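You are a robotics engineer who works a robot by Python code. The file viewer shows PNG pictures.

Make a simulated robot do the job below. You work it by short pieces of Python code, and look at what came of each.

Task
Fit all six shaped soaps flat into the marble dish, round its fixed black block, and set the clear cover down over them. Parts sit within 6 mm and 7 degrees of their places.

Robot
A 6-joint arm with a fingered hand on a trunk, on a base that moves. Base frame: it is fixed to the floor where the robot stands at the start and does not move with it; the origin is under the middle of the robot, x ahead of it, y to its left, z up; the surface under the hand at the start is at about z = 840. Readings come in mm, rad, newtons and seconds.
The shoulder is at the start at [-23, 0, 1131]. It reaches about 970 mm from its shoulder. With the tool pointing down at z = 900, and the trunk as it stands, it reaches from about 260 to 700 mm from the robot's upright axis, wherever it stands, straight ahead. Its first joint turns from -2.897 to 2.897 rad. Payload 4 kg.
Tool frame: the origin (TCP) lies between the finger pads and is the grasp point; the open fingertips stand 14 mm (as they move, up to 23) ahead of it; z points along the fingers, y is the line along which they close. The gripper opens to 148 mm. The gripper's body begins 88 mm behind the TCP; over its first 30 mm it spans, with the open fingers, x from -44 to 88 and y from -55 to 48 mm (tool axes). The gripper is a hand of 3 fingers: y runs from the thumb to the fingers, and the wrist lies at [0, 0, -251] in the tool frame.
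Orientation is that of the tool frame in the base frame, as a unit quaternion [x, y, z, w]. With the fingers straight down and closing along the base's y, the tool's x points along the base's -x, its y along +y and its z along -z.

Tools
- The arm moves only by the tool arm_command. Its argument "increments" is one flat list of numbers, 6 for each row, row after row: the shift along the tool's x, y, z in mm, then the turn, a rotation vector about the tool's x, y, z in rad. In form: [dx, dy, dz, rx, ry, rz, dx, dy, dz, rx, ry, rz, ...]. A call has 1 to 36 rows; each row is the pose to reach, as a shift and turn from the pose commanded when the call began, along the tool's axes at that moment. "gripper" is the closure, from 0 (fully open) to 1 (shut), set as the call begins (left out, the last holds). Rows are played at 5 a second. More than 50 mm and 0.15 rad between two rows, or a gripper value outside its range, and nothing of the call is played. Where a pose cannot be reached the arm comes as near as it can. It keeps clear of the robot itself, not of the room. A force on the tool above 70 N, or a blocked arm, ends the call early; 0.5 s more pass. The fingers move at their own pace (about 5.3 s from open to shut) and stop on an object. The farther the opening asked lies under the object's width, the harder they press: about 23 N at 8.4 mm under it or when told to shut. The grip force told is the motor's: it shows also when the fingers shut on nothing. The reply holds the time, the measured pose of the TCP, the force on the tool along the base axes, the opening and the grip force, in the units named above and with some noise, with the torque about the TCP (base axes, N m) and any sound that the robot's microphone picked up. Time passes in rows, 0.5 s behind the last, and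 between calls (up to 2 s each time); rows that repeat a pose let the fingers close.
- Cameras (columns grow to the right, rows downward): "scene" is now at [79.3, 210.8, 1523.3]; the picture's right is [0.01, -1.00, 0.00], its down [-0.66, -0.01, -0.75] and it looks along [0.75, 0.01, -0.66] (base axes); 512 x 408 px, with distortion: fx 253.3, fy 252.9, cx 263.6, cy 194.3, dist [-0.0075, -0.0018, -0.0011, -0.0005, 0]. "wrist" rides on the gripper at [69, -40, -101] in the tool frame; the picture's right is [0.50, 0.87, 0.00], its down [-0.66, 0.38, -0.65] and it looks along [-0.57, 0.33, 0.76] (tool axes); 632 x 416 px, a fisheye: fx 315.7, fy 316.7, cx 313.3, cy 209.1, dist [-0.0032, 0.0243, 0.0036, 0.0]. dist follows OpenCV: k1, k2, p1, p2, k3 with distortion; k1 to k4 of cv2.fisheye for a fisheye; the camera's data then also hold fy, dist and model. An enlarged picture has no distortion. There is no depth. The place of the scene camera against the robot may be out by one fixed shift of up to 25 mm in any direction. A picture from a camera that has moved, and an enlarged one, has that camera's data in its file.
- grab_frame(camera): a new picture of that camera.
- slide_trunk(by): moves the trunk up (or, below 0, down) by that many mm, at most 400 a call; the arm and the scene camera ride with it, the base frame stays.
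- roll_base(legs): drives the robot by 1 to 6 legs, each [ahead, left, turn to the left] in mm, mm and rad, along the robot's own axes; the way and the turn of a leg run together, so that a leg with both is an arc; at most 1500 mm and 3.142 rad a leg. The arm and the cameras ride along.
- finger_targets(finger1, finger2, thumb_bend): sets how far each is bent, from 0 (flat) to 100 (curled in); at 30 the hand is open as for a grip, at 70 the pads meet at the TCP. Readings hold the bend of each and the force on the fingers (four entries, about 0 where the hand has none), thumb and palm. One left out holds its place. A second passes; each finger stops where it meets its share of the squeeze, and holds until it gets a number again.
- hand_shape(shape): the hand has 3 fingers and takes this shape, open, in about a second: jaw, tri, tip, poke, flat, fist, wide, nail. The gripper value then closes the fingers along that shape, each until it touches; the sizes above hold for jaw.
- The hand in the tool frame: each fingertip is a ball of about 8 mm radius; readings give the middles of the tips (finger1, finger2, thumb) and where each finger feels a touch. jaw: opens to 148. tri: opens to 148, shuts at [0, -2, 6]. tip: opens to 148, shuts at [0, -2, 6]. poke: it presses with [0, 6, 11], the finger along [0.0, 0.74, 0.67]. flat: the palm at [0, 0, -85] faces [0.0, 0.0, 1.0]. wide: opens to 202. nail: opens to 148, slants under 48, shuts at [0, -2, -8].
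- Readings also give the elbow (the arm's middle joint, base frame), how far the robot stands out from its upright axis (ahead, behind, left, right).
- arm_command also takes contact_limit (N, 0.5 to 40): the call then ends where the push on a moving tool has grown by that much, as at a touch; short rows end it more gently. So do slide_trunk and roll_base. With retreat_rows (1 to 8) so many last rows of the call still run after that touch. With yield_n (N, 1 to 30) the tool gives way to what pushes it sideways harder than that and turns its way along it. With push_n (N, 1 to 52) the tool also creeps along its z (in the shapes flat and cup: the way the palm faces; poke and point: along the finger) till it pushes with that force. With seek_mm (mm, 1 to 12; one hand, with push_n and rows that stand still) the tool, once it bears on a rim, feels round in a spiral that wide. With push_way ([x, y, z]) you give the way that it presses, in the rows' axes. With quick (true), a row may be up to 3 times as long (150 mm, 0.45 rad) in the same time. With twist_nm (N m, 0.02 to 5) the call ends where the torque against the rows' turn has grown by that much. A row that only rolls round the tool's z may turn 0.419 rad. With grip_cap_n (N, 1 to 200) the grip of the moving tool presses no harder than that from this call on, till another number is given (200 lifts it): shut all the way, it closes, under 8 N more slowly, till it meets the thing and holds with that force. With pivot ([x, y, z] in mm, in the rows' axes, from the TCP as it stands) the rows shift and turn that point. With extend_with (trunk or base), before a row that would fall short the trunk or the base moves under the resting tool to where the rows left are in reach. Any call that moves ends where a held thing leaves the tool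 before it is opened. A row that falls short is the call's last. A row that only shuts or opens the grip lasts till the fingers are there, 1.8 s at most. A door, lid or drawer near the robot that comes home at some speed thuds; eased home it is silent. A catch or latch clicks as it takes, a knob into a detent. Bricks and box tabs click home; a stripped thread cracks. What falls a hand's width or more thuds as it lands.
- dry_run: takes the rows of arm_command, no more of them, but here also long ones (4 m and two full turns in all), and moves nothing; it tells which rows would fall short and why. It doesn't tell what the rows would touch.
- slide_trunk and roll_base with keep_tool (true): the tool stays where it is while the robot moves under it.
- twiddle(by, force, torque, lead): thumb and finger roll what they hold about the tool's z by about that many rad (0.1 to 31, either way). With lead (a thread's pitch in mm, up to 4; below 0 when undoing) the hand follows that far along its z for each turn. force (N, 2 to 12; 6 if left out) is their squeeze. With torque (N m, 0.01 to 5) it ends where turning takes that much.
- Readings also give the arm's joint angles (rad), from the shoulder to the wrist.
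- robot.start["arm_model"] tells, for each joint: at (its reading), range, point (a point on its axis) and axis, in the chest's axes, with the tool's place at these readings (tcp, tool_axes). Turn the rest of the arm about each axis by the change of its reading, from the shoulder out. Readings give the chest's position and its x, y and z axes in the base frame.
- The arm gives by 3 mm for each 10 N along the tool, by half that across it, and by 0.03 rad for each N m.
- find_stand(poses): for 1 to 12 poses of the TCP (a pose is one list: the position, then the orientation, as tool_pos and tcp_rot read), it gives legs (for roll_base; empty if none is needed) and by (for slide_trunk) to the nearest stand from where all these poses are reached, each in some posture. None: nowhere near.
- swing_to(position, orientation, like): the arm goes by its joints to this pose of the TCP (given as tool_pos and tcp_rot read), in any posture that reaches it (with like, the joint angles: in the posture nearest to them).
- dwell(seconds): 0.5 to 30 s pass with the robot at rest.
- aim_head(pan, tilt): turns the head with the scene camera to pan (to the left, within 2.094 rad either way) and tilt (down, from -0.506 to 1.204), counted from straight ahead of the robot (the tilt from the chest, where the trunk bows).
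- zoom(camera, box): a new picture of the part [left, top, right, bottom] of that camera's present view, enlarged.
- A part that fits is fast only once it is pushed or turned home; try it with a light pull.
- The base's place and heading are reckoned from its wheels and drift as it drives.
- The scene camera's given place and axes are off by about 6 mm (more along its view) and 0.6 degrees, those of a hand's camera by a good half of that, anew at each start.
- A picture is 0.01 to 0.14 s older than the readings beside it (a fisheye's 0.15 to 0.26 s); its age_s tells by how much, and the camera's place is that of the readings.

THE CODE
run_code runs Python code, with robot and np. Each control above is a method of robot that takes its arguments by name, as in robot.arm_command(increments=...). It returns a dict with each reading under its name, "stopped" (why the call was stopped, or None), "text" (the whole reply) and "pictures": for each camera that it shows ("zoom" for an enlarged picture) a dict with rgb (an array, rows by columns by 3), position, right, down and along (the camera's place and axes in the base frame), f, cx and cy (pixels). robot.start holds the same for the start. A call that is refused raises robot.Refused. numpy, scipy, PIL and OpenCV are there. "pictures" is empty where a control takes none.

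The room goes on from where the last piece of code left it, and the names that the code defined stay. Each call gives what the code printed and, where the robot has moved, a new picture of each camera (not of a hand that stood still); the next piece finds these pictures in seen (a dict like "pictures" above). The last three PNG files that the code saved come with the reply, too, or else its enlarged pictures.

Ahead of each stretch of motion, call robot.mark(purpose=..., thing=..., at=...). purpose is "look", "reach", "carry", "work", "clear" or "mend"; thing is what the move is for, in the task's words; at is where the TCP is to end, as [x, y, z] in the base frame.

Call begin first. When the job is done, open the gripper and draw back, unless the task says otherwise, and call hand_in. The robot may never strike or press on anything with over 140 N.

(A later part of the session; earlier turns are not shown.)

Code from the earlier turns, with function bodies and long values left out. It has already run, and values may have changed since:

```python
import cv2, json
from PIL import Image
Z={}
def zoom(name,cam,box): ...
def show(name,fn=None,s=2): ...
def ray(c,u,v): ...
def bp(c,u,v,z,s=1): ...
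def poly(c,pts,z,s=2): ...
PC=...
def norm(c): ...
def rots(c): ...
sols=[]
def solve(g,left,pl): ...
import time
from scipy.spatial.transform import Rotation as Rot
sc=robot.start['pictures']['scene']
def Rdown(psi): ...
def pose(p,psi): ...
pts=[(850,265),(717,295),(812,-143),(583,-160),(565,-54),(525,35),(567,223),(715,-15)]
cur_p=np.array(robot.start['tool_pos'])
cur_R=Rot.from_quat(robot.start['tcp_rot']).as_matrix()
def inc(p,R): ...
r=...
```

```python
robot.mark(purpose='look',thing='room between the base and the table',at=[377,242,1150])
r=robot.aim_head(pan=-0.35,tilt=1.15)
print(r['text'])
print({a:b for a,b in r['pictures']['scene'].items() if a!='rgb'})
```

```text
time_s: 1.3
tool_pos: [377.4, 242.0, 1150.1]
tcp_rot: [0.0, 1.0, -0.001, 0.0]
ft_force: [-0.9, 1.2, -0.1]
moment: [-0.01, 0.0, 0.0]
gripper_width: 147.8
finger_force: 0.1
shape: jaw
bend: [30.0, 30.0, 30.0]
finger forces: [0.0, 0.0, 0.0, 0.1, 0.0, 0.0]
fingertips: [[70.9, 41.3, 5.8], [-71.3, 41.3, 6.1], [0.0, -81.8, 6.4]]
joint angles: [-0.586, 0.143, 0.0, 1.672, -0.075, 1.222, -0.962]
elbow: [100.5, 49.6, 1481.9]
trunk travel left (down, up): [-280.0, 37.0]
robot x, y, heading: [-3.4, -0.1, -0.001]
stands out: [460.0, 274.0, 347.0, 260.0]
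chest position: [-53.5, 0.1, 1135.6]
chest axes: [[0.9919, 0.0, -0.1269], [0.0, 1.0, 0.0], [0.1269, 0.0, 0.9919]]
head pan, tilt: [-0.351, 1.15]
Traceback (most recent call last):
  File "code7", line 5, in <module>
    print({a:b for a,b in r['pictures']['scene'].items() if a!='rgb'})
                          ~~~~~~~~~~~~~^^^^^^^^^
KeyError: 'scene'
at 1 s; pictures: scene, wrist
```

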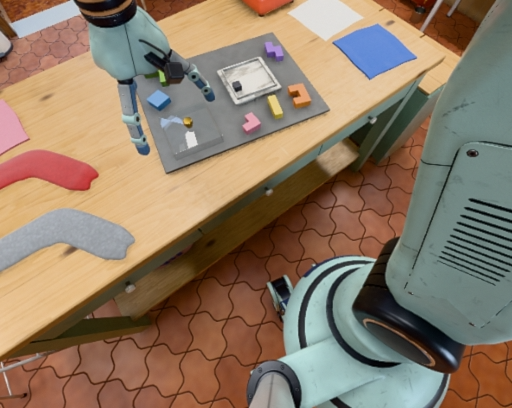

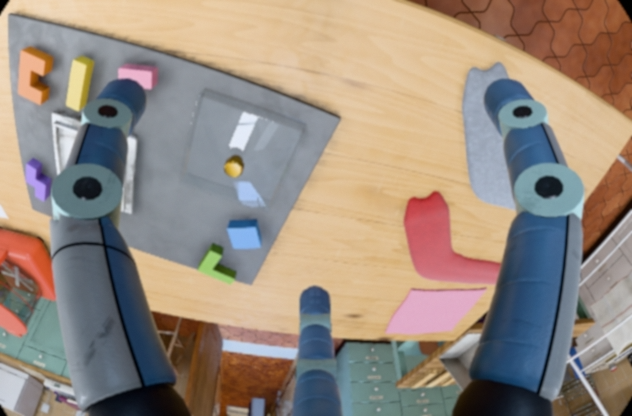

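```python
sc2=seen['scene']; print({a:b for a,b in sc2.items() if a!='rgb'})
def tri(obs):
    A=np.zeros((3,3));b=np.zeros(3);rs=[]
    for c,u,v,s in obs:
        o,d=ray(c,(u+.5)/s-.5,(v+.5)/s-.5);M=np.eye(3)-np.outer(d,d);A+=M;b+=M@o;rs.append((M,o))
    p=np.linalg.solve(A,b);return p,[round(float(np.linalg.norm(M@(p-o))),2) for M,o in rs]
print('knob',tri([(sc,319,337,1),(sc2,269,192,1)]))
for z in (700,740,780): print(z,bp(sc2,269,192,z),bp(sc2,130,288,z),bp(sc2,373,120,z))
print('edge',bp(sc2,150,265,840),bp(sc2,300,160,840))
print('foot',bp(sc2,150,322,0),bp(sc2,357,170,0))
zoom('s_base','scene',[200,150,460,408]);show('s_base')
zoom('s_wheel','scene',[245,235,365,335]);show('s_wheel')
```

```text
{'position': array([  39.8,  185.1, 1484.1]), 'right': array([-0.34, -0.94,  0.  ]), 'down': array([-0.86,  0.31, -0.41]), 'along': array([ 0.38, -0.14, -0.91]), 'f': 253.3, 'cx': 263.6, 'cy': 194.3, 'fy': 252.9, 'dist': array([-0.01, -0.  , -0.  , -0.  ,  0.  ]), 'model': 'radial', 'age_s': 0.109}
knob (array([354.4 ,  52.68, 739.03]), [1.54, 1.54])
700 [371.48  44.16 700.  ] [221.48 533.58 700.  ] [ 522.   -447.49  700.  ]
740 [354.56  51.35 740.  ] [212.21 515.8  740.  ] [ 497.4  -415.22  740.  ]
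780 [337.64  58.54 780.  ] [202.94 498.02 780.  ] [ 472.8  -382.95  780.  ]
edge [226.64 416.79 840.  ] [378.57 -53.87 840.  ]
foot [177.03 770.12   0.  ] [ 616.61 -694.17    0.  ]
at 1 s; pictures: s_base.png, s_wheel.png
```

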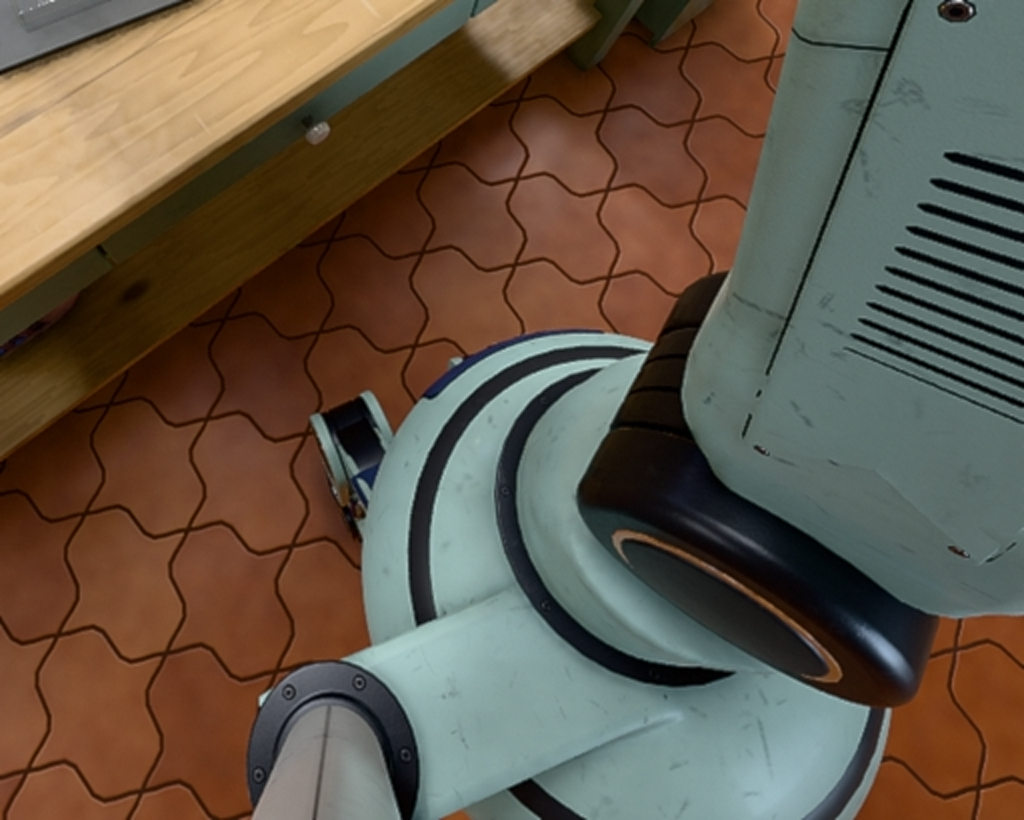

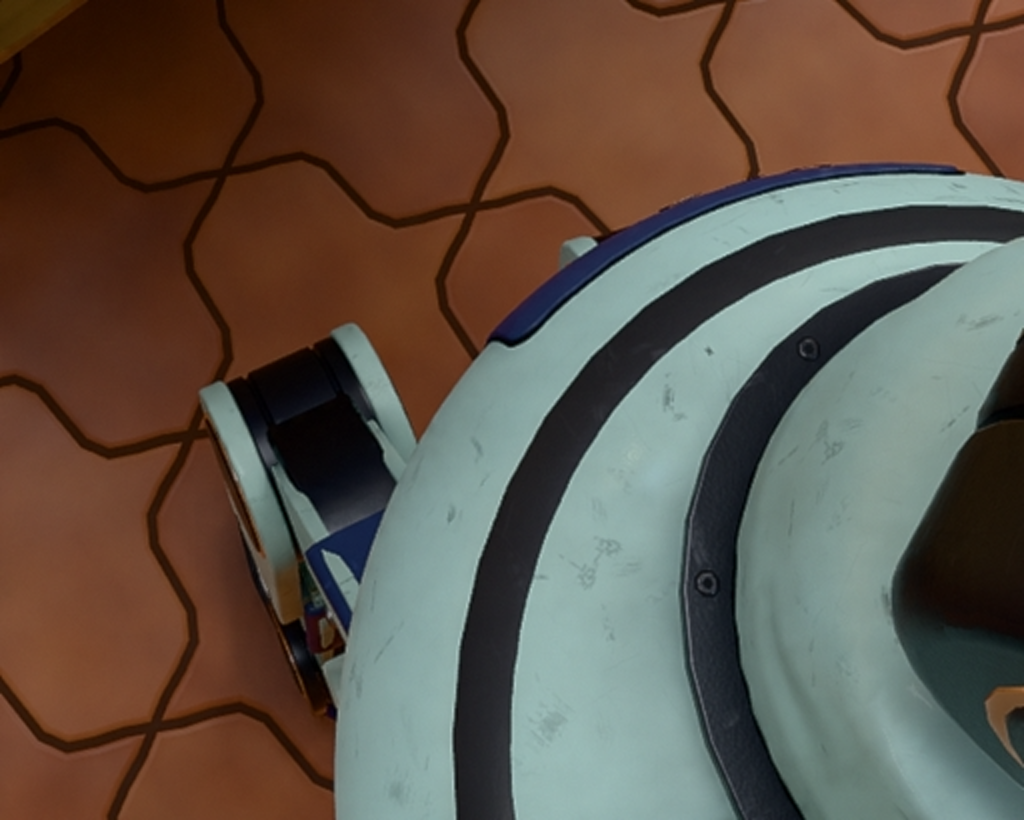

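```python
c=Z['s_wheel']
for z in (300,400,500,600): print('knee',z,bp(c,205,385,z,2),bp(c,350,323,z,2),bp(c,570,238,z,2))
for z in (80,120): print('wheel',z,bp(c,285,630,z,2),bp(c,325,715,z,2))
c=Z['s_base']
def circ(P):
    A=np.c_[2*P[:,:2],np.ones(len(P))];s=np.linalg.lstsq(A,(P[:,:2]**2).sum(1),rcond=None)[0];return s[:2],np.sqrt(s[2]+s[0]**2+s[1]**2)
for z in (750,800,850,900,950):
    P=np.array([bp(c,u,v,z,2) for u,v in [(370,630),(363,540),(392,440),(460,365),(560,330),(640,340),(890,720),(865,805)]])
    Q=np.array([bp(c,u,v,z,2) for u,v in [(590,369),(530,403),(495,490),(512,580),(580,655),(680,686)]])
    print(z,circ(P),P[:,0].max(),circ(Q))
for z in (100,150,200,250,300): print('shelf',z,bp(c,0,460,z,2),bp(c,345,208,z,2),bp(c,595,28,z,2))
wr=robot.start['pictures']['wrist']
print('edge by wrist',bp(Z['w_front'],560,2,840,2),bp(Z['w_front'],1260,212,840,2),bp(wr,500,35,840),bp(wr,600,97,840))
```

```text
knee 300 [129.89 134.28 300.  ] [132.78  47.61 300.  ] [132.77 -85.82 300.  ]
knee 400 [122.28 138.57 400.  ] [124.93  59.22 400.  ] [124.92 -62.94 400.  ]
knee 500 [114.67 142.87 500.  ] [117.08  70.83 500.  ] [117.07 -40.06 500.  ]
knee 600 [107.06 147.16 600.  ] [109.23  82.44 600.  ] [109.22 -17.18 600.  ]
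wheel 80 [ -5.22 128.56  80.  ] [-57.38 122.76  80.  ]
wheel 120 [ -3.94 130.17 120.  ] [-54.61 124.53 120.  ]
750 (array([-116.52,  -33.42]), np.float64(209.54889951940737)) 89.63853044793959 (array([-72.68, -75.93]), np.float64(120.36199894368082))
800 (array([-105.87,  -18.54]), np.float64(195.27639580605722)) 86.24399765622596 (array([-65.02, -58.15]), np.float64(112.16406957822097))
850 (array([-95.22,  -3.65]), np.float64(181.00389209270685)) 82.84946486451231 (array([-57.36, -40.37]), np.float64(103.96614021276118))
900 (array([-84.58,  11.23]), np.float64(166.7313883793567)) 79.45493207279868 (array([-49.69, -22.59]), np.float64(95.76821084730138))
950 (array([-73.93,  26.11]), np.float64(152.45888466600647)) 76.06039928108504 (array([-42.03,  -4.81]), np.float64(87.57028148184158))
shelf 100 [253.86 626.06 100.  ] [463.1  -57.24 100.  ] [ 649.09 -679.66  100.  ]
shelf 150 [246.13 610.13 150.  ] [447.81 -48.48 150.  ] [ 627.08 -648.42  150.  ]
shelf 200 [238.4 594.2 200. ] [432.52 -39.73 200.  ] [ 605.06 -617.18  200.  ]
shelf 250 [230.66 578.27 250.  ] [417.23 -30.97 250.  ] [ 583.05 -585.95  250.  ]
shelf 300 [222.93 562.34 300.  ] [401.93 -22.22 300.  ] [ 561.04 -554.71  300.  ]
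edge by wrist [ 394.05 -104.4   840.  ] [342.99  58.26 840.  ] [217.   442.41 840.  ] [147.49 678.83 840.  ]
at 1 s; pictures: none, as the robot has not moved
```

```python
from scipy.optimize import least_squares
from scipy.ndimage import map_coordinates, gaussian_filter, gaussian_filter1d
OUT={'S':[(0,0),(2,0),(2,1),(3,1),(3,2),(1,2),(1,1),(0,1)],'L':[(0,0),(2,0),(2,1),(1,1),(1,2),(0,2)],
     'I':[(0,0),(3,0),(3,1),(0,1)],'U':[(0,0),(3,0),(3,2),(2,2),(2,1),(1,1),(1,2),(0,2)],
     'O':[(0,0),(2,0),(2,2),(0,2)],'V':[(0,0),(3,0),(3,3),(2,3),(2,1),(0,1)]}
CEN={n:np.array(o,float).max(0)/2 for n,o in OUT.items()}
def outline(n,p,g):
    o=(np.array(OUT[n],float)-CEN[n])*p
    e=np.roll(o,-1,0)-o;e/=np.linalg.norm(e,axis=1)[:,None];nr=np.c_[e[:,1],-e[:,0]]
    return o-(nr+np.roll(nr,1,0))*g/2
def sq(w,c=(0,0)): return np.array([(-1,-1),(1,-1),(1,1),(-1,1)])*w/2+np.array(c)
def Rz(a):
    a=np.radians(a);c,s=np.cos(a),np.sin(a);return np.array([[c,-s,0],[s,c,0],[0,0,1.]])
def objT(P,key):
    q=P[key]
    if len(q)==3:
        z=P['zm'][0]+(P['hf'][0] if key[1:2]=='d' else 0)
        return Rz(q[2]),np.array([q[0],q[1],z])
    return Rot.from_rotvec(np.radians([q[4],q[5],0])).as_matrix()@Rz(q[2]),np.array([q[0],q[1],q[3]])
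def prisms(P,key):
    R,t=objT(P,key);g=lambda k:P[k][0]
    if key=='dish':
        return [dict(o=sq(g('wb')),z0=0,z1=g('hf'),R=R,t=t,rho=g('rhob'),e='t'),
                dict(o=sq(g('wo')),z0=g('hf'),z1=g('hf')+g('hr'),R=R,t=t,rho=g('rhor'),hole=g('wi'),e='tbv',cb=1),
                dict(o=sq(g('wi'))[::-1],z0=g('hf'),z1=g('hf')+g('hr'),R=R,t=t,rho=g('rhor'),ghost=1,e='tb',cb=1),
                dict(o=sq(g('wk'),(-g('p'),2*g('p'))),z0=g('hf'),z1=g('hf')+g('hk'),R=R,t=t,rho=g('rhok'),e='tbv')]
    return [dict(o=outline(key[0],g('p'),g('g')),z0=0,z1=g('h'),R=R,t=t,rho=g('rho'),e='tbv')]
def edges(pr):
    o=pr['o'];N=len(o);o2=np.roll(o,-1,0);e=o2-o;e=e/np.linalg.norm(e,axis=1)[:,None]
    n=np.c_[e[:,1],-e[:,0],np.zeros(N)];up=np.tile([0,0,1.],(N,1));ep=np.roll(e,1,0)
    cv=(ep[:,0]*e[:,1]-ep[:,1]*e[:,0])>0
    h=lambda o,z:np.c_[o,np.full(N,z)]
    L=[]
    if 't' in pr['e']:L.append((h(o,pr['z1']),h(o2,pr['z1']),n,up,np.ones(N,bool),np.zeros(N)))
    if 'b' in pr['e']:L.append((h(o,pr['z0']),h(o2,pr['z0']),n,up if pr.get('cb') else -up,np.full(N,not pr.get('cb')),np.ones(N)))
    if 'v' in pr['e']:L.append((h(o,pr['z0']),h(o,pr['z1']),n,np.roll(n,1,0),cv,np.full(N,2.)))
    A,B,n1,n2,c,ty=[np.concatenate(x) for x in zip(*L)];R,t=pr['R'],pr['t']
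    return A@R.T+t,B@R.T+t,n1@R.T,n2@R.T,c,np.full(len(A),pr['rho']),ty
def objedges(P,key): return [np.concatenate(x) for x in zip(*[edges(p) for p in prisms(P,key)])]
def epts(E,idx,t,C):
    A,B,n1,n2,cv,rho,ty=[x[idx] for x in E]
    X=A+(B-A)*t[:,None];e=(B-A)/np.linalg.norm(B-A,axis=1)[:,None]
    v=C-X;v/=np.linalg.norm(v,axis=1)[:,None];d1=(n1*v).sum(1);d2=(n2*v).sum(1)
    m=np.cross(e,v);m/=np.linalg.norm(m,axis=1)[:,None]+1e-9;m*=np.sign((m*(n1+n2)).sum(1))[:,None]
    both=(d1>0)&(d2>0);m[both]=(n1+n2)[both]*.7071
    X=X+(cv*rho)[:,None]*(m-n1-n2)
    vis=np.where(cv,(d1>0)|(d2>0),both)
    return X,e,vis,d1,d2
def camT(P,V,c):
    R=np.array([c['right'],c['down'],c['along']],float).T
    u,_,w=np.linalg.svd(R);R=u@w;C=np.array(c['position'],float)
    for k in V['corr']:
        d=P[k];C=C+R@d[:3];R=R@Rot.from_rotvec(np.radians(d[3:])).as_matrix()
    return R,C
def proj(R,C,c,X,fs=1.):
    Y=(np.atleast_2d(X)-C)@R;return np.c_[c['cx']+fs*c['f']*Y[:,0]/Y[:,2],c['cy']+fs*c['f']*Y[:,1]/Y[:,2]],Y[:,2]
def inpoly(o,q):
    x,y=q[...,0],q[...,1];r=np.zeros(x.shape,bool)
    for a,b in zip(o,np.roll(o,-1,0)):
        if abs(a[1]-b[1])>1e-6: r^=((a[1]>y)!=(b[1]>y))&(x<a[0]+(y-a[1])*(b[0]-a[0])/(b[1]-a[1]))
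    return r
def occluded(P,V,X,C):
    v=C-X;v/=np.linalg.norm(v,axis=1)[:,None];occ=np.zeros(len(X),bool)
    for k in V['objs']:
        for pr in prisms(P,k):
            if pr.get('ghost'):continue
            x=(X-pr['t'])@pr['R'];d=v@pr['R']
            for z in np.linspace(pr['z0']+.5,pr['z1']-.3,14):
                s=(z-x[:,2])/d[:,2];q=x+d*s[:,None];i=s>2.5
                for dx,dy in ((.6,.6),(-.6,.6),(.6,-.6),(-.6,-.6)): i&=inpoly(pr['o'],q[:,:2]+(dx,dy))
                if 'hole' in pr:i&=np.abs(q[:,:2]).max(1)>pr['hole']/2+.6
                occ|=i
    for c,r in V.get('balls',[]):
        w=c-X;s=(w*v).sum(1);occ|=(s>0)&(np.linalg.norm(w-v*s[:,None],axis=1)<r)
    return occ
def handballs(rd,scene=False):
    R=Rot.from_quat(rd['tcp_rot']).as_matrix();p=np.array(rd['tool_pos']);B=[]
    for t,az in zip(rd['fingertips'],(30,150,270)):
        t=np.array(t);u=np.array([np.cos(np.radians(az)),np.sin(np.radians(az)),0]);b=u*42+[0,0,-88]
        for s in np.linspace(0,1,18):
            B.append((p+R@(t+(b-t)*s+u*8*np.sin(np.pi*s)),10.5+5*min(1,s*4)))
    if scene:
        B+=[(p+R@np.array([0,0,-z]),62) for z in (125,160,200,250,300)]+[(p+R@np.array([72,-42,-105]),30)]
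    return B
def prep(c):
    if 'im' not in c: c['im']=gaussian_filter(c['rgb'].astype(np.float32),(0.7,0.7,0))
    return c['im']
def fsc(P,V): return 1+P['fw' if V['cam']=='wrist' else 'fs'][0]/100
def samples(P,V,c,key,step=2.5):
    R,C=camT(P,V,c);E=objedges(P,key);idx=[];ts=[]
    for i,(a,b) in enumerate(zip(E[0],E[1])):
        L=np.linalg.norm(b-a)
        if L<7:continue
        t=np.linspace(3/L,1-3/L,max(2,int(L/(step if L<100 else 2*step))));idx+=[i]*len(t);ts+=list(t)
    idx=np.array(idx);ts=np.array(ts);X,e,vis,d1,d2=epts(E,idx,ts,C)
    uv,dep=proj(R,C,c,X,fsc(P,V));uv2,_=proj(R,C,c,X+e*.5,fsc(P,V));tg=uv2-uv;tl=np.linalg.norm(tg,axis=1);tg/=tl[:,None]
    H,W=c['rgb'].shape[:2]
    thin=((d1>0)&(d1<.09))|((d2>0)&(d2<.09))
    ok=vis&~thin&(dep>20)&(uv[:,0]>6)&(uv[:,0]<W-7)&(uv[:,1]>6)&(uv[:,1]<H-7)&(tl*dep/c['f']>.12)
    ok[ok]&=~occluded(P,V,X[ok],C)
    return idx[ok],ts[ok],uv[ok],tg[ok],dep[ok]/c['f'],E[6][idx[ok]]
def profiles(c,uv,tg,n):
    im=prep(c);nr=np.c_[tg[:,1],-tg[:,0]];s=np.arange(-n-1,n+1.01,.5);w=np.arange(-2,2.1,1)
    q=uv[:,None,None]+nr[:,None,None]*s[None,:,None,None]+tg[:,None,None]*w[None,None,:,None]
    pr=np.stack([map_coordinates(im[...,k],[q[...,1],q[...,0]],order=1,mode='nearest').mean(2) for k in range(3)],-1)
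    d=(pr[:,4:]-pr[:,:-4])/2;m=d.mean(-1,keepdims=True)
    return s[2:-2],np.sqrt(3*m[...,0]**2+6*((d-m)**2).sum(-1)),nr
def measure(P,V,c,key,rng=1.0,shift=0):
    idx,ts,uv,tg,mm,ty=samples(P,V,c,key)
    if len(idx)<8:return None
    px=1/np.median(mm)
    if shift:
        n=int(shift*px);s,G,nr=profiles(c,uv,tg,int(n*1.5)+2);G=gaussian_filter1d(np.sqrt(G),max(1,px*.8),axis=1)
        g=np.linspace(-n,n,min(81,2*n+1));D=np.stack(np.meshgrid(g,g),-1).reshape(-1,2)
        j=np.clip(np.round((D@nr.T-s[0])*2).astype(int),0,len(s)-1)
        uv=uv+D[G[np.arange(len(uv))[None],j].sum(1).argmax()]
    n=max(2,int(np.ceil(rng*px)));s,G,nr=profiles(c,uv,tg,n+1)
    j=(G*np.exp(-.5*(s/(n+1))**2)).argmax(1);i=np.arange(len(j))
    for _ in range(4):
        j=np.clip(j,1,len(s)-2);j=j+np.stack([G[i,j-1],G[i,j],G[i,j+1]]).argmax(0)-1
    ok=(j>1)&(j<len(s)-2);j=np.clip(j,2,len(s)-3)
    a,b,d=G[i,j-2],G[i,j],G[i,j+2];off=s[j]+np.clip(.5*(a-d)/(a-2*b+d-1e-9),-1,1);ok&=b>4
    if ok.sum()<6:return None
    w=np.clip(b/15,0,1)*np.where(ty==1,.5,1)
    return dict(V=V,c=c,key=key,idx=idx[ok],t=ts[ok],q=(uv+nr*off[:,None])[ok],nr=nr[ok],mm=mm[ok],w=w[ok])
def resid(P,M,cache):
    k=M['key']
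    if k not in cache:cache[k]=objedges(P,k)
    ck=id(M['c'])
    if ck not in cache:cache[ck]=camT(P,M['V'],M['c'])
    R,C=cache[ck];X=epts(cache[k],M['idx'],M['t'],C)[0]
    return ((proj(R,C,M['c'],X,fsc(P,M['V']))[0]-M['q'])*M['nr']).sum(1)*M['mm']
PRI={}
GEOM=['p','g','h','rho','zm','hf','hr','wb','wo','wi','wk','hk','rhob','rhor','rhok','fw','fs']
def solveP(P,Ms,free,iters=6):
    sl={};n=0
    for k in free:sl[k]=slice(n,n+len(P[k]));n+=len(P[k])
    for it in range(iters):
        cache={};r0=[resid(P,M,cache) for M in Ms];J=[np.zeros((len(r),n)) for r in r0]
        for k in free:
            dep=[i for i,M in enumerate(Ms) if k in GEOM or k==M['key'] or k in M['V']['corr']]
            for j in range(len(P[k])):
                old=P[k].copy();P[k]=old.copy();P[k][j]+=1e-3;ca={}
                for i in dep:J[i][:,sl[k].start+j]=np.clip((resid(P,Ms[i],ca)-r0[i])/1e-3,-30,30)
                P[k]=old
        H=np.eye(n)*1e-4;g=np.zeros(n)
        for M,r,j in zip(Ms,r0,J):
            sg=np.hypot(.12,.35*M['mm']);w=M['w']/(3*sg)**2/(1+(r/(1.5*sg if it>1 else 5*sg))**2);H+=j.T@(j*w[:,None]);g+=j.T@(w*r)
        for k in free:
            if k in PRI:
                m,s=PRI[k];i=np.arange(n)[sl[k]];H[i,i]+=1/np.array(s,float)**2;g[i]+=(P[k]-m)/np.array(s,float)**2
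        d=-np.linalg.solve(H,g)
        for k in free:P[k]=P[k]+d[sl[k]]
    sd=np.sqrt(np.diag(np.linalg.inv(H)));return {k:sd[sl[k]] for k in free}
def gather(P,Vs,rng,shift=0,keys=None):
    return [m for V in Vs for c in V['pics'] for k in V['objs'] if (keys is None or k in keys) and k in c.get('for',V['objs']) for m in [measure(P,V,c,k,rng,shift)] if m]
def fit(Vs,free,shift=0,rngs=(1.5,.8,.6),keys=None,verbose=True):
    for i,rg in enumerate(rngs):
        Ms=gather(P,Vs,rg,shift if i==0 else 0,keys);sd=solveP(P,Ms,free)
    if verbose:
        for k in free:print(k,P[k],'+-',sd[k])
        print('; '.join('%s/%s n%d %.2f'%(M['V']['name'],M['key'],len(M['t']),np.median(np.abs(resid(P,M,{})))) for M in Ms))
    return Ms
def overlay(V,c,fn,s=2,Ms=None):
    im=cv2.resize(c['rgb'],None,fx=s,fy=s,interpolation=cv2.INTER_CUBIC)
    for k in V['objs']:
        for u in samples(P,V,c,k)[2]:cv2.circle(im,tuple(int(round(x*16)) for x in (u+.5)*s-.5),24,(255,0,0),-1,cv2.LINE_AA,4)
    if fn:Image.fromarray(im).save(fn)
    return im
A=lambda *a:np.array(a,float)
P=dict(p=A(27),g=A(2),h=A(20),rho=A(.8),zm=A(845),hf=A(6),hr=A(10),wb=A(169),wo=A(147),wi=A(137),wk=A(25),hk=A(20),rhob=A(1.5),rhor=A(.6),rhok=A(1),fw=A(0),fs=A(0),he=np.zeros(6),
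  V0=A(826.5,285.5,-5),O0=A(717.5,295.4,33),S0=A(812.8,-144,-8),U0=A(583.3,-146.2,-2.8),I0=A(564.7,-54,-2.5),L0=A(528,46,15.5),dish=A(717,-16,6.2))
PRI.update(he=(0,[3,3,3,.35,.35,.35]),zm=(845,[2]),rho=(.8,[.3]),rhob=(1.5,[.5]),rhor=(.6,[.3]),rhok=(1,[.3]),fw=(0,[.3]),fs=(0,[.3]))
VS={}
def addview(name,cam,pics,objs,rd,corr=None):
    P['c_'+name]=np.zeros(6);PRI['c_'+name]=(0,[.3,.3,.3,.06,.06,.06] if cam=='wrist' or corr else [15,15,15,.7,.7,.7])
    V=dict(name=name,cam=cam,pics=pics,objs=list(objs),corr=(['he'] if cam=='wrist' else (corr or []))+['c_'+name],balls=handballs(rd,cam=='scene'),rd=rd);VS[name]=V;return V
def zoomon(cam,X,full,margin=8,minw=None):
    R=np.array([full['right'],full['down'],full['along']],float).T;Y=(np.array(X)-full['position'])@R
    K=np.array([[full['f'],0,full['cx']],[0,full['fy'],full['cy']],[0,0,1.]])
    if cam=='wrist':uv=cv2.fisheye.projectPoints(Y[None].copy(),np.zeros(3),np.zeros(3),K,np.array(full['dist'],float))[0].reshape(-1,2)
    else:uv=cv2.projectPoints(Y,np.zeros(3),np.zeros(3),K,np.array(full['dist'],float))[0].reshape(-1,2)
    H,W=full['rgb'].shape[:2];lo=uv.min(0)-margin;hi=uv.max(0)+margin;m=(lo+hi)/2;hw=np.maximum((hi-lo)/2,(minw or W/8)/2)
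    b=[max(0,m[0]-hw[0]),max(0,m[1]-hw[1]),min(W,m[0]+hw[0]),min(H,m[1]+hw[1])]
    if b[2]-b[0]<16 or b[3]-b[1]<16:return None
    return robot.zoom(camera=cam,box=[int(x) for x in b])['pictures']['zoom']
def objpts(k):
    E=objedges(P,k);return np.r_[E[0],E[1]]
ALL=['V0','O0','S0','U0','I0','L0','dish']
pics=[]
for k in ALL:
    c=zoomon('scene',objpts(k)+[10,0,0],sc2);c['for']=[k];pics.append(c)
addview('s1','scene',pics,ALL,robot.start)
Z['s_dish']['for']=['dish','S0'];Z['s_front']['for']=['L0','I0','U0'];Z['w_bg']['for']=['V0','O0'];Z['w_front']['for']=['U0'];Z['w_dish']['for']=['I0','S0','L0']
addview('s0','scene',[Z['s_dish'],Z['s_front']],ALL,robot.start)
addview('w0','wrist',[Z['w_bg'],Z['w_front'],Z['w_dish']],ALL,robot.start)
t0=time.time()
fit([VS['w0']],ALL[:6]+['h'],shift=3)
fit([VS['s0']],['c_s0'],shift=22,keys=['S0','U0','I0','L0'],rngs=(2,1.5,1))
fit([VS['s1']],['c_s1'],shift=22,keys=['S0','U0','I0','L0','O0'],rngs=(2,1.5,1))
print(time.time()-t0)
overlay(VS['s0'],Z['s_dish'],'o1.png');overlay(VS['s1'],pics[-1],'o2.png');overlay(VS['w0'],Z['w_bg'],'o3.png',s=1.5);
```

```text
V0 [824.37 285.16  -5.4 ] +- [0.17 0.06 0.12]
O0 [715.53 294.83  32.94] +- [0.16 0.09 0.27]
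S0 [ 811.12 -142.96   -9.28] +- [0.26 0.16 0.27]
U0 [ 581.83 -144.85   -3.19] +- [0.14 0.14 0.26]
I0 [563.37 -52.73  -2.64] +- [0.16 0.11 0.23]
L0 [526.63  47.17  15.75] +- [0.14 0.17 0.36]
h [22.27] +- [0.12]
w0/V0 n212 0.14; w0/O0 n141 0.23; w0/U0 n213 0.55; w0/S0 n113 0.31; w0/I0 n138 0.40; w0/L0 n76 0.10
c_s0 [ -2.37  10.19 -16.42  -0.17   0.2   -0.65] +- [1.09 0.93 0.89 0.06 0.07 0.07]
s0/S0 n186 0.27; s0/U0 n212 0.31; s0/I0 n141 0.23; s0/L0 n142 0.32
c_s1 [  6.72  16.47 -10.35   0.02   0.13  -0.34] +- [0.57 0.52 0.46 0.04 0.04 0.02]
s1/O0 n99 0.30; s1/S0 n186 0.33; s1/U0 n211 0.27; s1/I0 n140 0.26; s1/L0 n142 0.32
1.7916274070739746
at 1 s; pictures: o1.png, o2.png, o3.png
```

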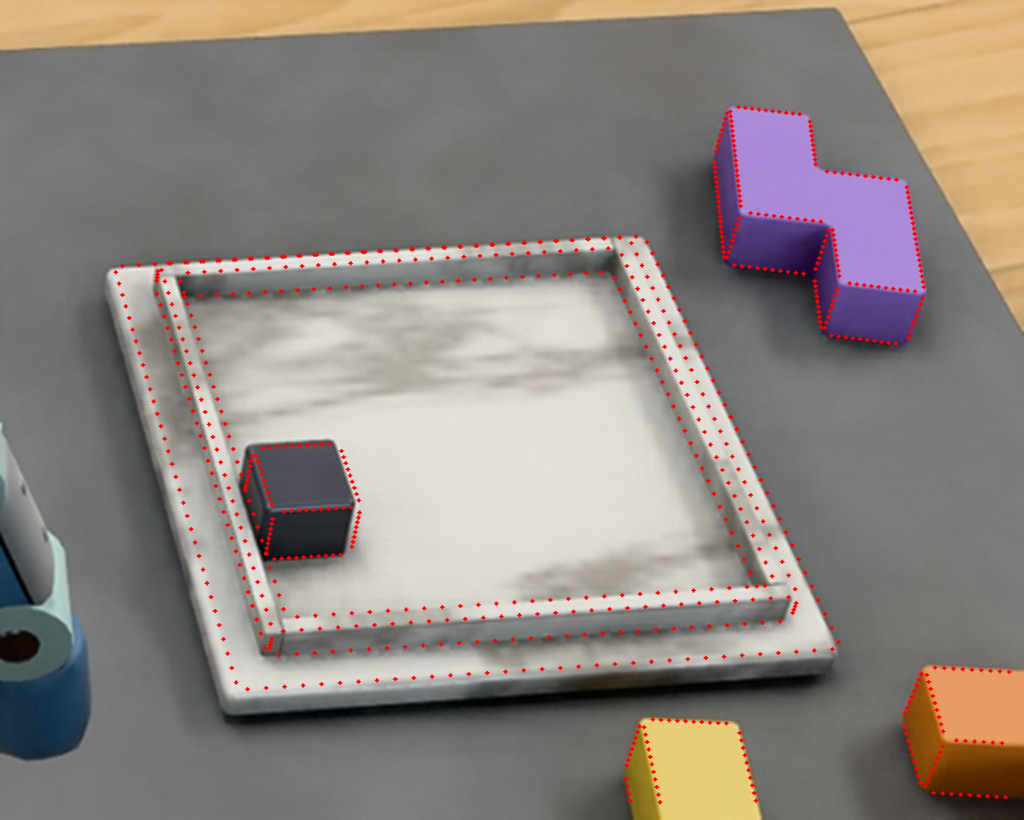

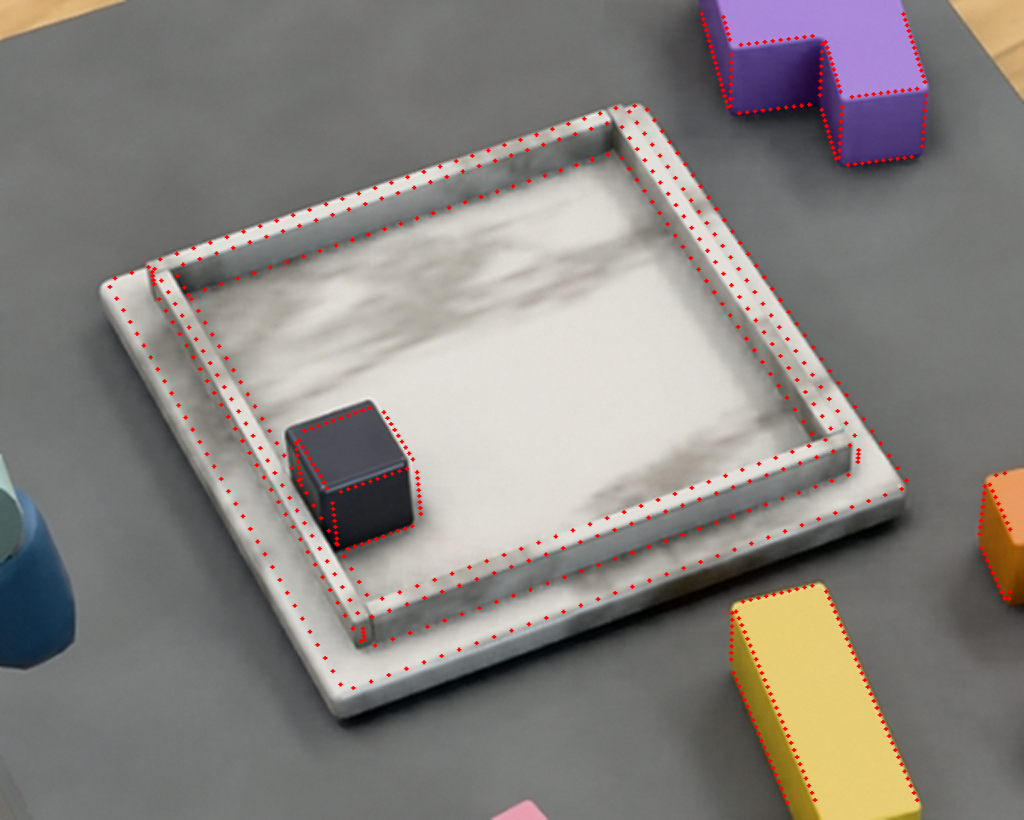

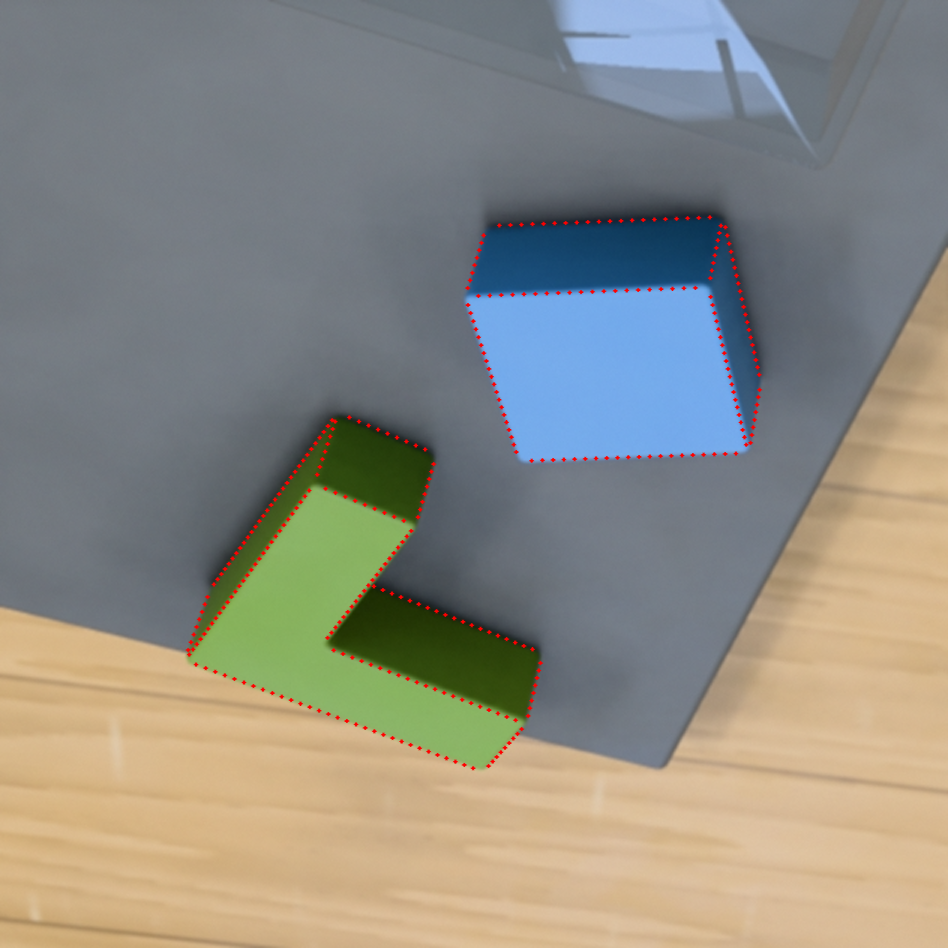

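```python
Vs=[VS[k] for k in ('w0','s0','s1')]
fit(Vs,ALL[:6]+['h','p','g','c_s0','c_s1'],keys=ALL[:6],rngs=(1,.8),verbose=False)
P['dish']=A(716.5,-14.2,6.0);P['hk']=A(22);P['hf']=A(6)
fit(Vs,['dish','hk','wk'],keys=['dish'],rngs=(1.5,1))
Ms=fit(Vs,ALL+['h','p','g','c_s0','c_s1','hf','hr','wb','wo','wi','wk','hk','he','zm','rho'],rngs=(1,.8,.7))
overlay(VS['s0'],Z['s_dish'],'o1.png');overlay(VS['s1'],pics[-1],'o2.png');
```

```text
dish [716.84 -14.3    6.09] +- [0.06 0.05 0.05]
hk [21.1] +- [0.2]
wk [25.69] +- [0.18]
s0/dish n460 0.28; s1/dish n418 0.33
V0 [823.57 286.83  -5.46] +- [5.25 3.97 0.31]
O0 [715.26 297.    32.93] +- [4.53 3.65 0.35]
S0 [ 804.35 -136.34   -9.19] +- [5.39 4.73 0.31]
U0 [ 578.44 -138.51   -3.14] +- [4.1  4.24 0.3 ]
I0 [560.74 -47.71  -2.57] +- [3.85 3.77 0.3 ]
L0 [525.69  50.5   15.33] +- [3.56 3.34 0.33]
dish [706.98  -7.89   5.87] +- [4.76 3.95 0.29]
h [20.97] +- [0.22]
p [26.65] +- [0.22]
g [1.35] +- [0.14]
c_s0 [  3.03   9.04 -13.28  -0.32  -0.28  -0.15] +- [3.2  3.15 4.91 0.06 0.22 0.19]
c_s1 [ 9.73 13.44 -6.   -0.28 -0.38 -0.17] +- [3.31 2.81 4.87 0.06 0.13 0.26]
hf [11.25] +- [1.17]
hr [9.73] +- [0.15]
wb [166.45] +- [1.39]
wo [144.42] +- [1.21]
wi [134.18] +- [1.13]
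wk [24.94] +- [0.26]
hk [21.99] +- [0.3]
he [-0.41  0.31  1.62 -0.11  0.26  0.45] +- [2.88 2.84 2.72 0.05 0.19 0.22]
zm [845.42] +- [1.97]
rho [0.1] +- [0.24]
w0/V0 n211 0.05; w0/O0 n141 0.11; w0/U0 n216 0.09; w0/S0 n100 0.14; w0/I0 n125 0.13; w0/L0 n76 0.05; s0/S0 n185 0.08; s0/dish n447 0.10; s0/U0 n211 0.07; s0/I0 n144 0.06; s0/L0 n146 0.07; s1/O0 n96 0.10; s1/S0 n187 0.08; s1/U0 n212 0.07; s1/I0 n144 0.06; s1/L0 n145 0.08; s1/dish n408 0.09
at 1 s; pictures: o1.png, o2.png
```

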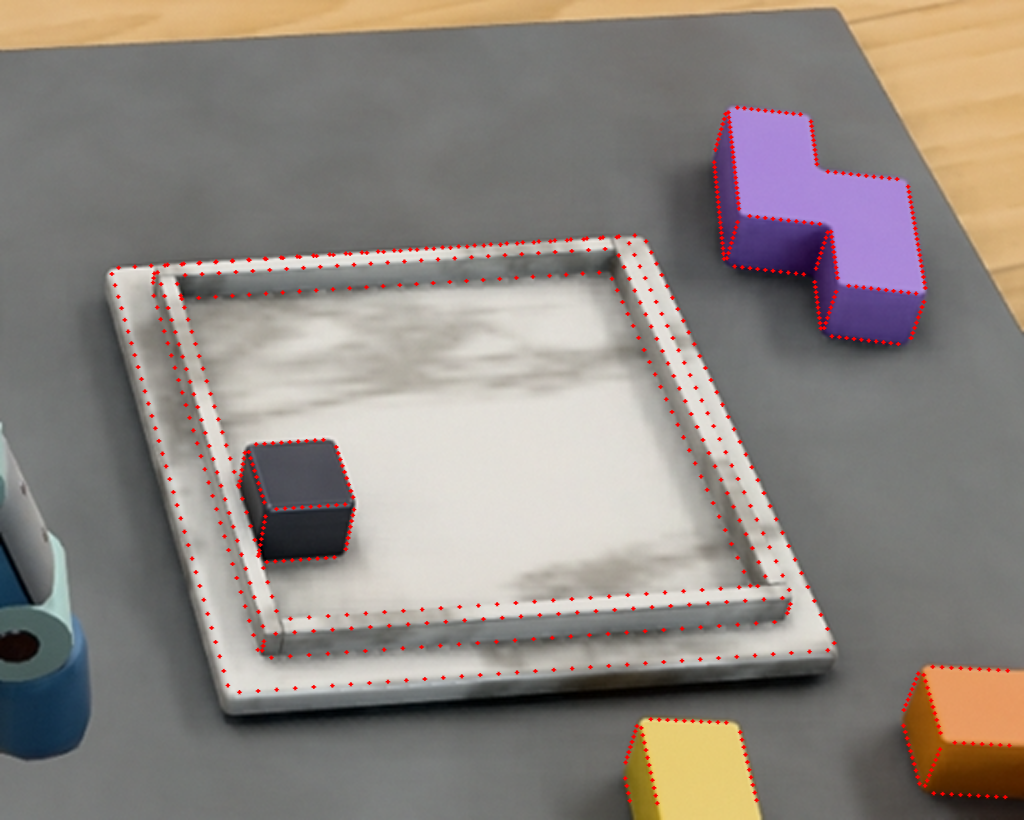

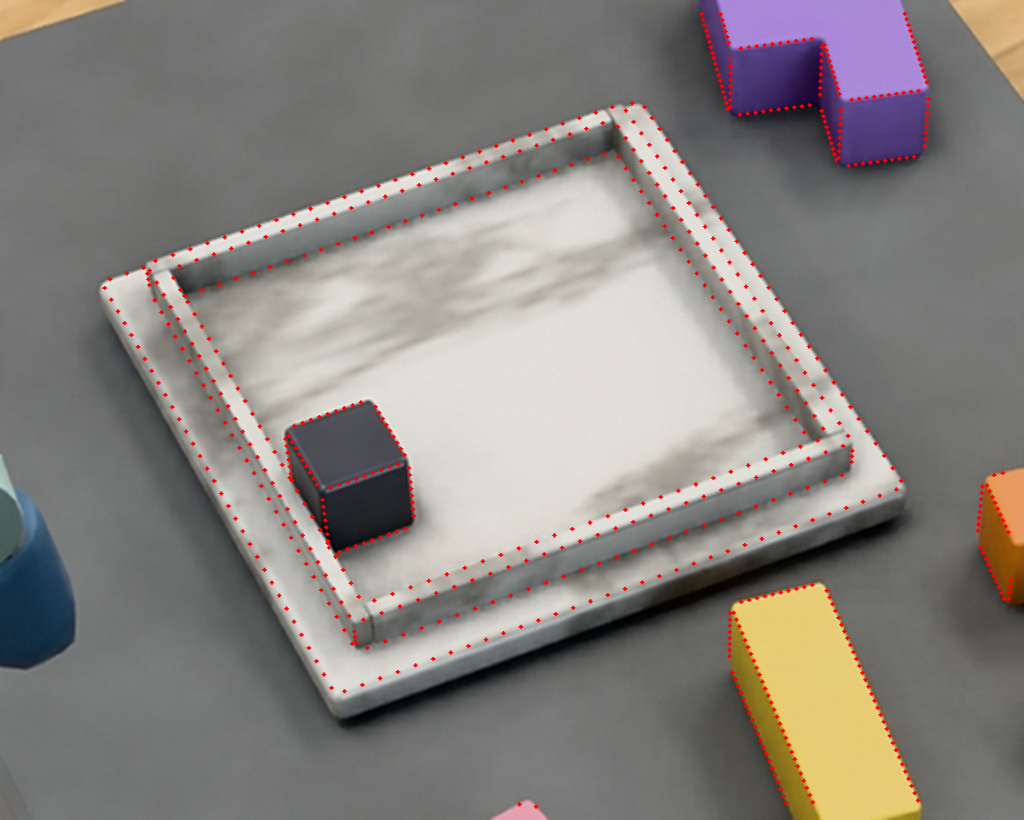

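```python
robot.mark(purpose='reach',thing='green V-shaped soap (stand that reaches all soaps and the dish)',at=[589,287,1150])
r=robot.roll_base(legs=[[212,45,0]])
print(r['text'])
```

```text
time_s: 3.3
tool_pos: [588.8, 286.1, 1149.7]
tcp_rot: [-0.001, 1.0, -0.001, 0.0]
ft_force: [0.3, 0.9, 0.0]
moment: [-0.02, 0.0, 0.0]
gripper_width: 147.8
finger_force: 0.0
shape: jaw
bend: [30.0, 30.0, 30.0]
finger forces: [0.0, 0.0, 0.1, 0.1, 0.1, 0.0]
fingertips: [[70.9, 41.3, 5.8], [-71.3, 41.3, 6.1], [0.0, -81.8, 6.4]]
joint angles: [-0.586, 0.143, 0.0, 1.672, -0.075, 1.222, -0.962]
elbow: [310.9, 96.5, 1482.0]
trunk travel left (down, up): [-280.0, 37.0]
robot x, y, heading: [211.0, 41.7, 0.004]
stands out: [461.0, 274.0, 347.0, 260.0]
chest position: [159.0, 44.5, 1134.2]
chest axes: [[0.9919, 0.0021, -0.1273], [-0.0022, 1.0, -0.0002], [0.1273, 0.0005, 0.9919]]
head pan, tilt: [-0.351, 1.15]
at 3 s; pictures: scene, wrist
```

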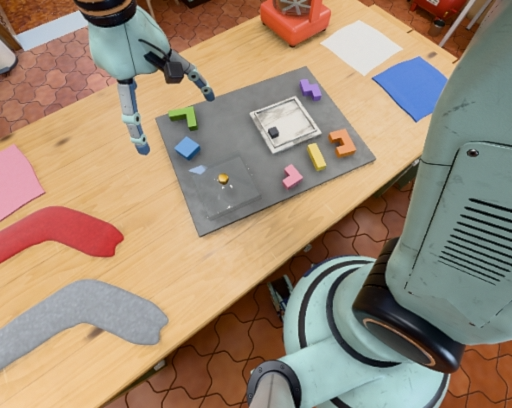

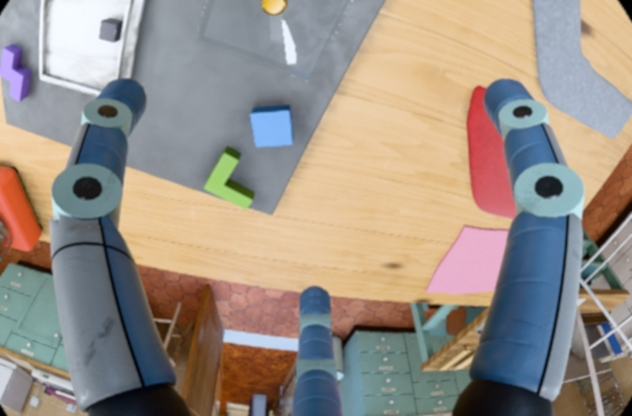

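```python
def snap(name,cam,keys,objs,corr=None,off=(0,0,0),margin=10):
    g=robot.grab_frame(camera=cam);full=g['pictures'][cam];pics=[]
    rd=g if 'fingertips' in g else last
    for k in keys:
        if isinstance(k,str):X=objpts(k);ks=[k]
        else:ks,X=k
        c=zoomon(cam,np.array(X)+off,full,margin)
        if c is not None:c['for']=ks;pics.append(c)
    V=addview(name,cam,pics,objs,{a:b for a,b in rd.items() if a!='pictures'},corr);V['full']=full;return V
last=r
V=snap('w1','wrist',['V0','O0','S0','dish'],ALL);print(V['rd']['text'])
V2=snap('s2','scene',ALL,ALL,off=(15,3,0),margin=6)
PRI['c_w0']=(0,[4,4,4,.4,.4,.4]);PRI['rho']=(.6,[.1]);PRI['hf']=(8,[1])
P['c_s2']=P['c_s1'].copy()
fit([VS['w1']],['V0','O0','S0','dish'],shift=10)
fit([VS['s2']],['c_s2'],shift=10,keys=['V0','O0','S0'],rngs=(2,1.5))
fit([VS['s2']],['U0','I0','L0'],shift=10,keys=['U0','I0','L0'],rngs=(2,1.5))
for k in ('s0','s1','w0'):fit([VS[k]],['c_'+k],shift=10,keys=ALL[:6],rngs=(2,1.5),verbose=False)
Vs=list(VS.values())
GF=['h','p','g','hf','hr','wb','wo','wi','wk','hk','he','zm','rho']
Ms=fit(Vs,ALL+GF+['c_'+V['name'] for V in Vs],shift=6,rngs=(1.5,1,.8,.7))
overlay(VS['w1'],VS['w1']['pics'][-1],'o1.png');overlay(VS['s2'],VS['s2']['pics'][-1],'o2.png');overlay(VS['w1'],VS['w1']['pics'][0],'o3.png',1.5);
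```

```text
time_s: 3.3
tool_pos: [588.8, 286.1, 1149.7]
tcp_rot: [-0.001, 1.0, -0.001, 0.0]
ft_force: [0.3, 0.9, 0.0]
moment: [-0.02, 0.0, 0.0]
gripper_width: 147.8
finger_force: 0.0
shape: jaw
bend: [30.0, 30.0, 30.0]
finger forces: [0.0, 0.0, 0.1, 0.1, 0.1, 0.0]
fingertips: [[70.9, 41.3, 5.8], [-71.3, 41.3, 6.1], [0.0, -81.8, 6.4]]
joint angles: [-0.586, 0.143, 0.0, 1.672, -0.075, 1.222, -0.962]
elbow: [310.9, 96.5, 1482.0]
trunk travel left (down, up): [-280.0, 37.0]
robot x, y, heading: [211.0, 41.7, 0.004]
stands out: [461.0, 274.0, 347.0, 260.0]
chest position: [159.0, 44.5, 1134.2]
chest axes: [[0.9919, 0.0021, -0.1273], [-0.0022, 1.0, -0.0002], [0.1273, 0.0005, 0.9919]]
head pan, tilt: [-0.351, 1.15]
V0 [820.93 285.51  -5.63] +- [0.07 0.07 0.12]
O0 [712.53 295.84  33.  ] +- [0.07 0.08 0.22]
S0 [ 800.87 -137.5    -9.12] +- [0.09 0.05 0.12]
dish [703.46  -9.37   5.82] +- [0.06 0.06 0.06]
w1/V0 n140 0.08; w1/O0 n88 0.05; w1/S0 n157 0.09; w1/dish n330 0.20
c_s2 [ 9.15 12.25 -5.33 -0.33 -0.38 -0.1 ] +- [1.13 1.22 0.62 0.09 0.07 0.03]
s2/V0 n190 0.08; s2/O0 n140 0.04; s2/S0 n186 0.08
U0 [ 574.87 -139.43   -3.21] +- [0.08 0.07 0.17]
I0 [557.2  -48.66  -2.62] +- [0.13 0.07 0.18]
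L0 [522.34  49.53  15.34] +- [0.09 0.09 0.24]
s2/U0 n218 0.05; s2/I0 n145 0.04; s2/L0 n148 0.04
V0 [820.69 284.94  -5.61] +- [3.75 3.24 0.26]
O0 [712.77 295.34  32.89] +- [3.31 3.05 0.28]
S0 [ 800.48 -136.3    -9.26] +- [4.03 4.13 0.27]
U0 [ 575.6  -138.24   -3.21] +- [3.39 3.9  0.27]
I0 [558.1  -47.8   -2.64] +- [3.19 3.5  0.27]
L0 [523.41  50.05  15.25] +- [3.   3.14 0.29]
dish [703.46  -8.18   5.77] +- [3.46 3.48 0.25]
h [21.11] +- [0.16]
p [26.53] +- [0.18]
g [1.15] +- [0.07]
hf [9.84] +- [0.19]
hr [11.48] +- [0.11]
wb [167.72] +- [1.16]
wo [143.64] +- [1.]
wi [133.58] +- [0.93]
wk [24.68] +- [0.19]
hk [23.99] +- [0.23]
he [-0.49 -0.32  3.13 -0.18  0.16  0.43] +- [2.83 2.75 2.51 0.08 0.17 0.2 ]
zm [846.17] +- [1.9]
rho [0.49] +- [0.09]
c_s1 [10.37 13.54 -4.77 -0.33 -0.38 -0.08] +- [3.7  3.07 4.67 0.04 0.11 0.23]
c_s0 [  3.37   9.45 -12.15  -0.4   -0.21  -0.09] +- [3.44 2.53 5.16 0.05 0.19 0.17]
c_w0 [-0.27 -0.69 -2.07  0.06  0.08  0.12] +- [1.08 1.19 1.05 0.07 0.07 0.07]
c_w1 [-0.    0.    0.04 -0.01  0.    0.01] +- [0.3  0.3  0.3  0.06 0.06 0.06]
c_s2 [ 8.09 10.33 -3.21 -0.39 -0.34 -0.08] +- [3.1  2.75 4.17 0.05 0.11 0.23]
s1/O0 n93 0.11; s1/S0 n187 0.09; s1/U0 n212 0.08; s1/I0 n144 0.06; s1/L0 n145 0.08; s1/dish n460 0.10; s0/S0 n184 0.07; s0/dish n500 0.13; s0/U0 n212 0.05; s0/I0 n144 0.07; s0/L0 n146 0.08; w0/V0 n212 0.06; w0/O0 n141 0.12; w0/U0 n216 0.12; w0/S0 n112 0.13; w0/I0 n143 0.15; w0/L0 n78 0.07; w1/V0 n140 0.05; w1/O0 n88 0.04; w1/S0 n169 0.10; w1/dish n369 0.17; s2/V0 n176 0.08; s2/O0 n140 0.06; s2/S0 n185 0.08; s2/U0 n214 0.05; s2/I0 n145 0.07; s2/L0 n144 0.05; s2/dish n486 0.16
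at 3 s; pictures: o1.png, o2.png, o3.png
```

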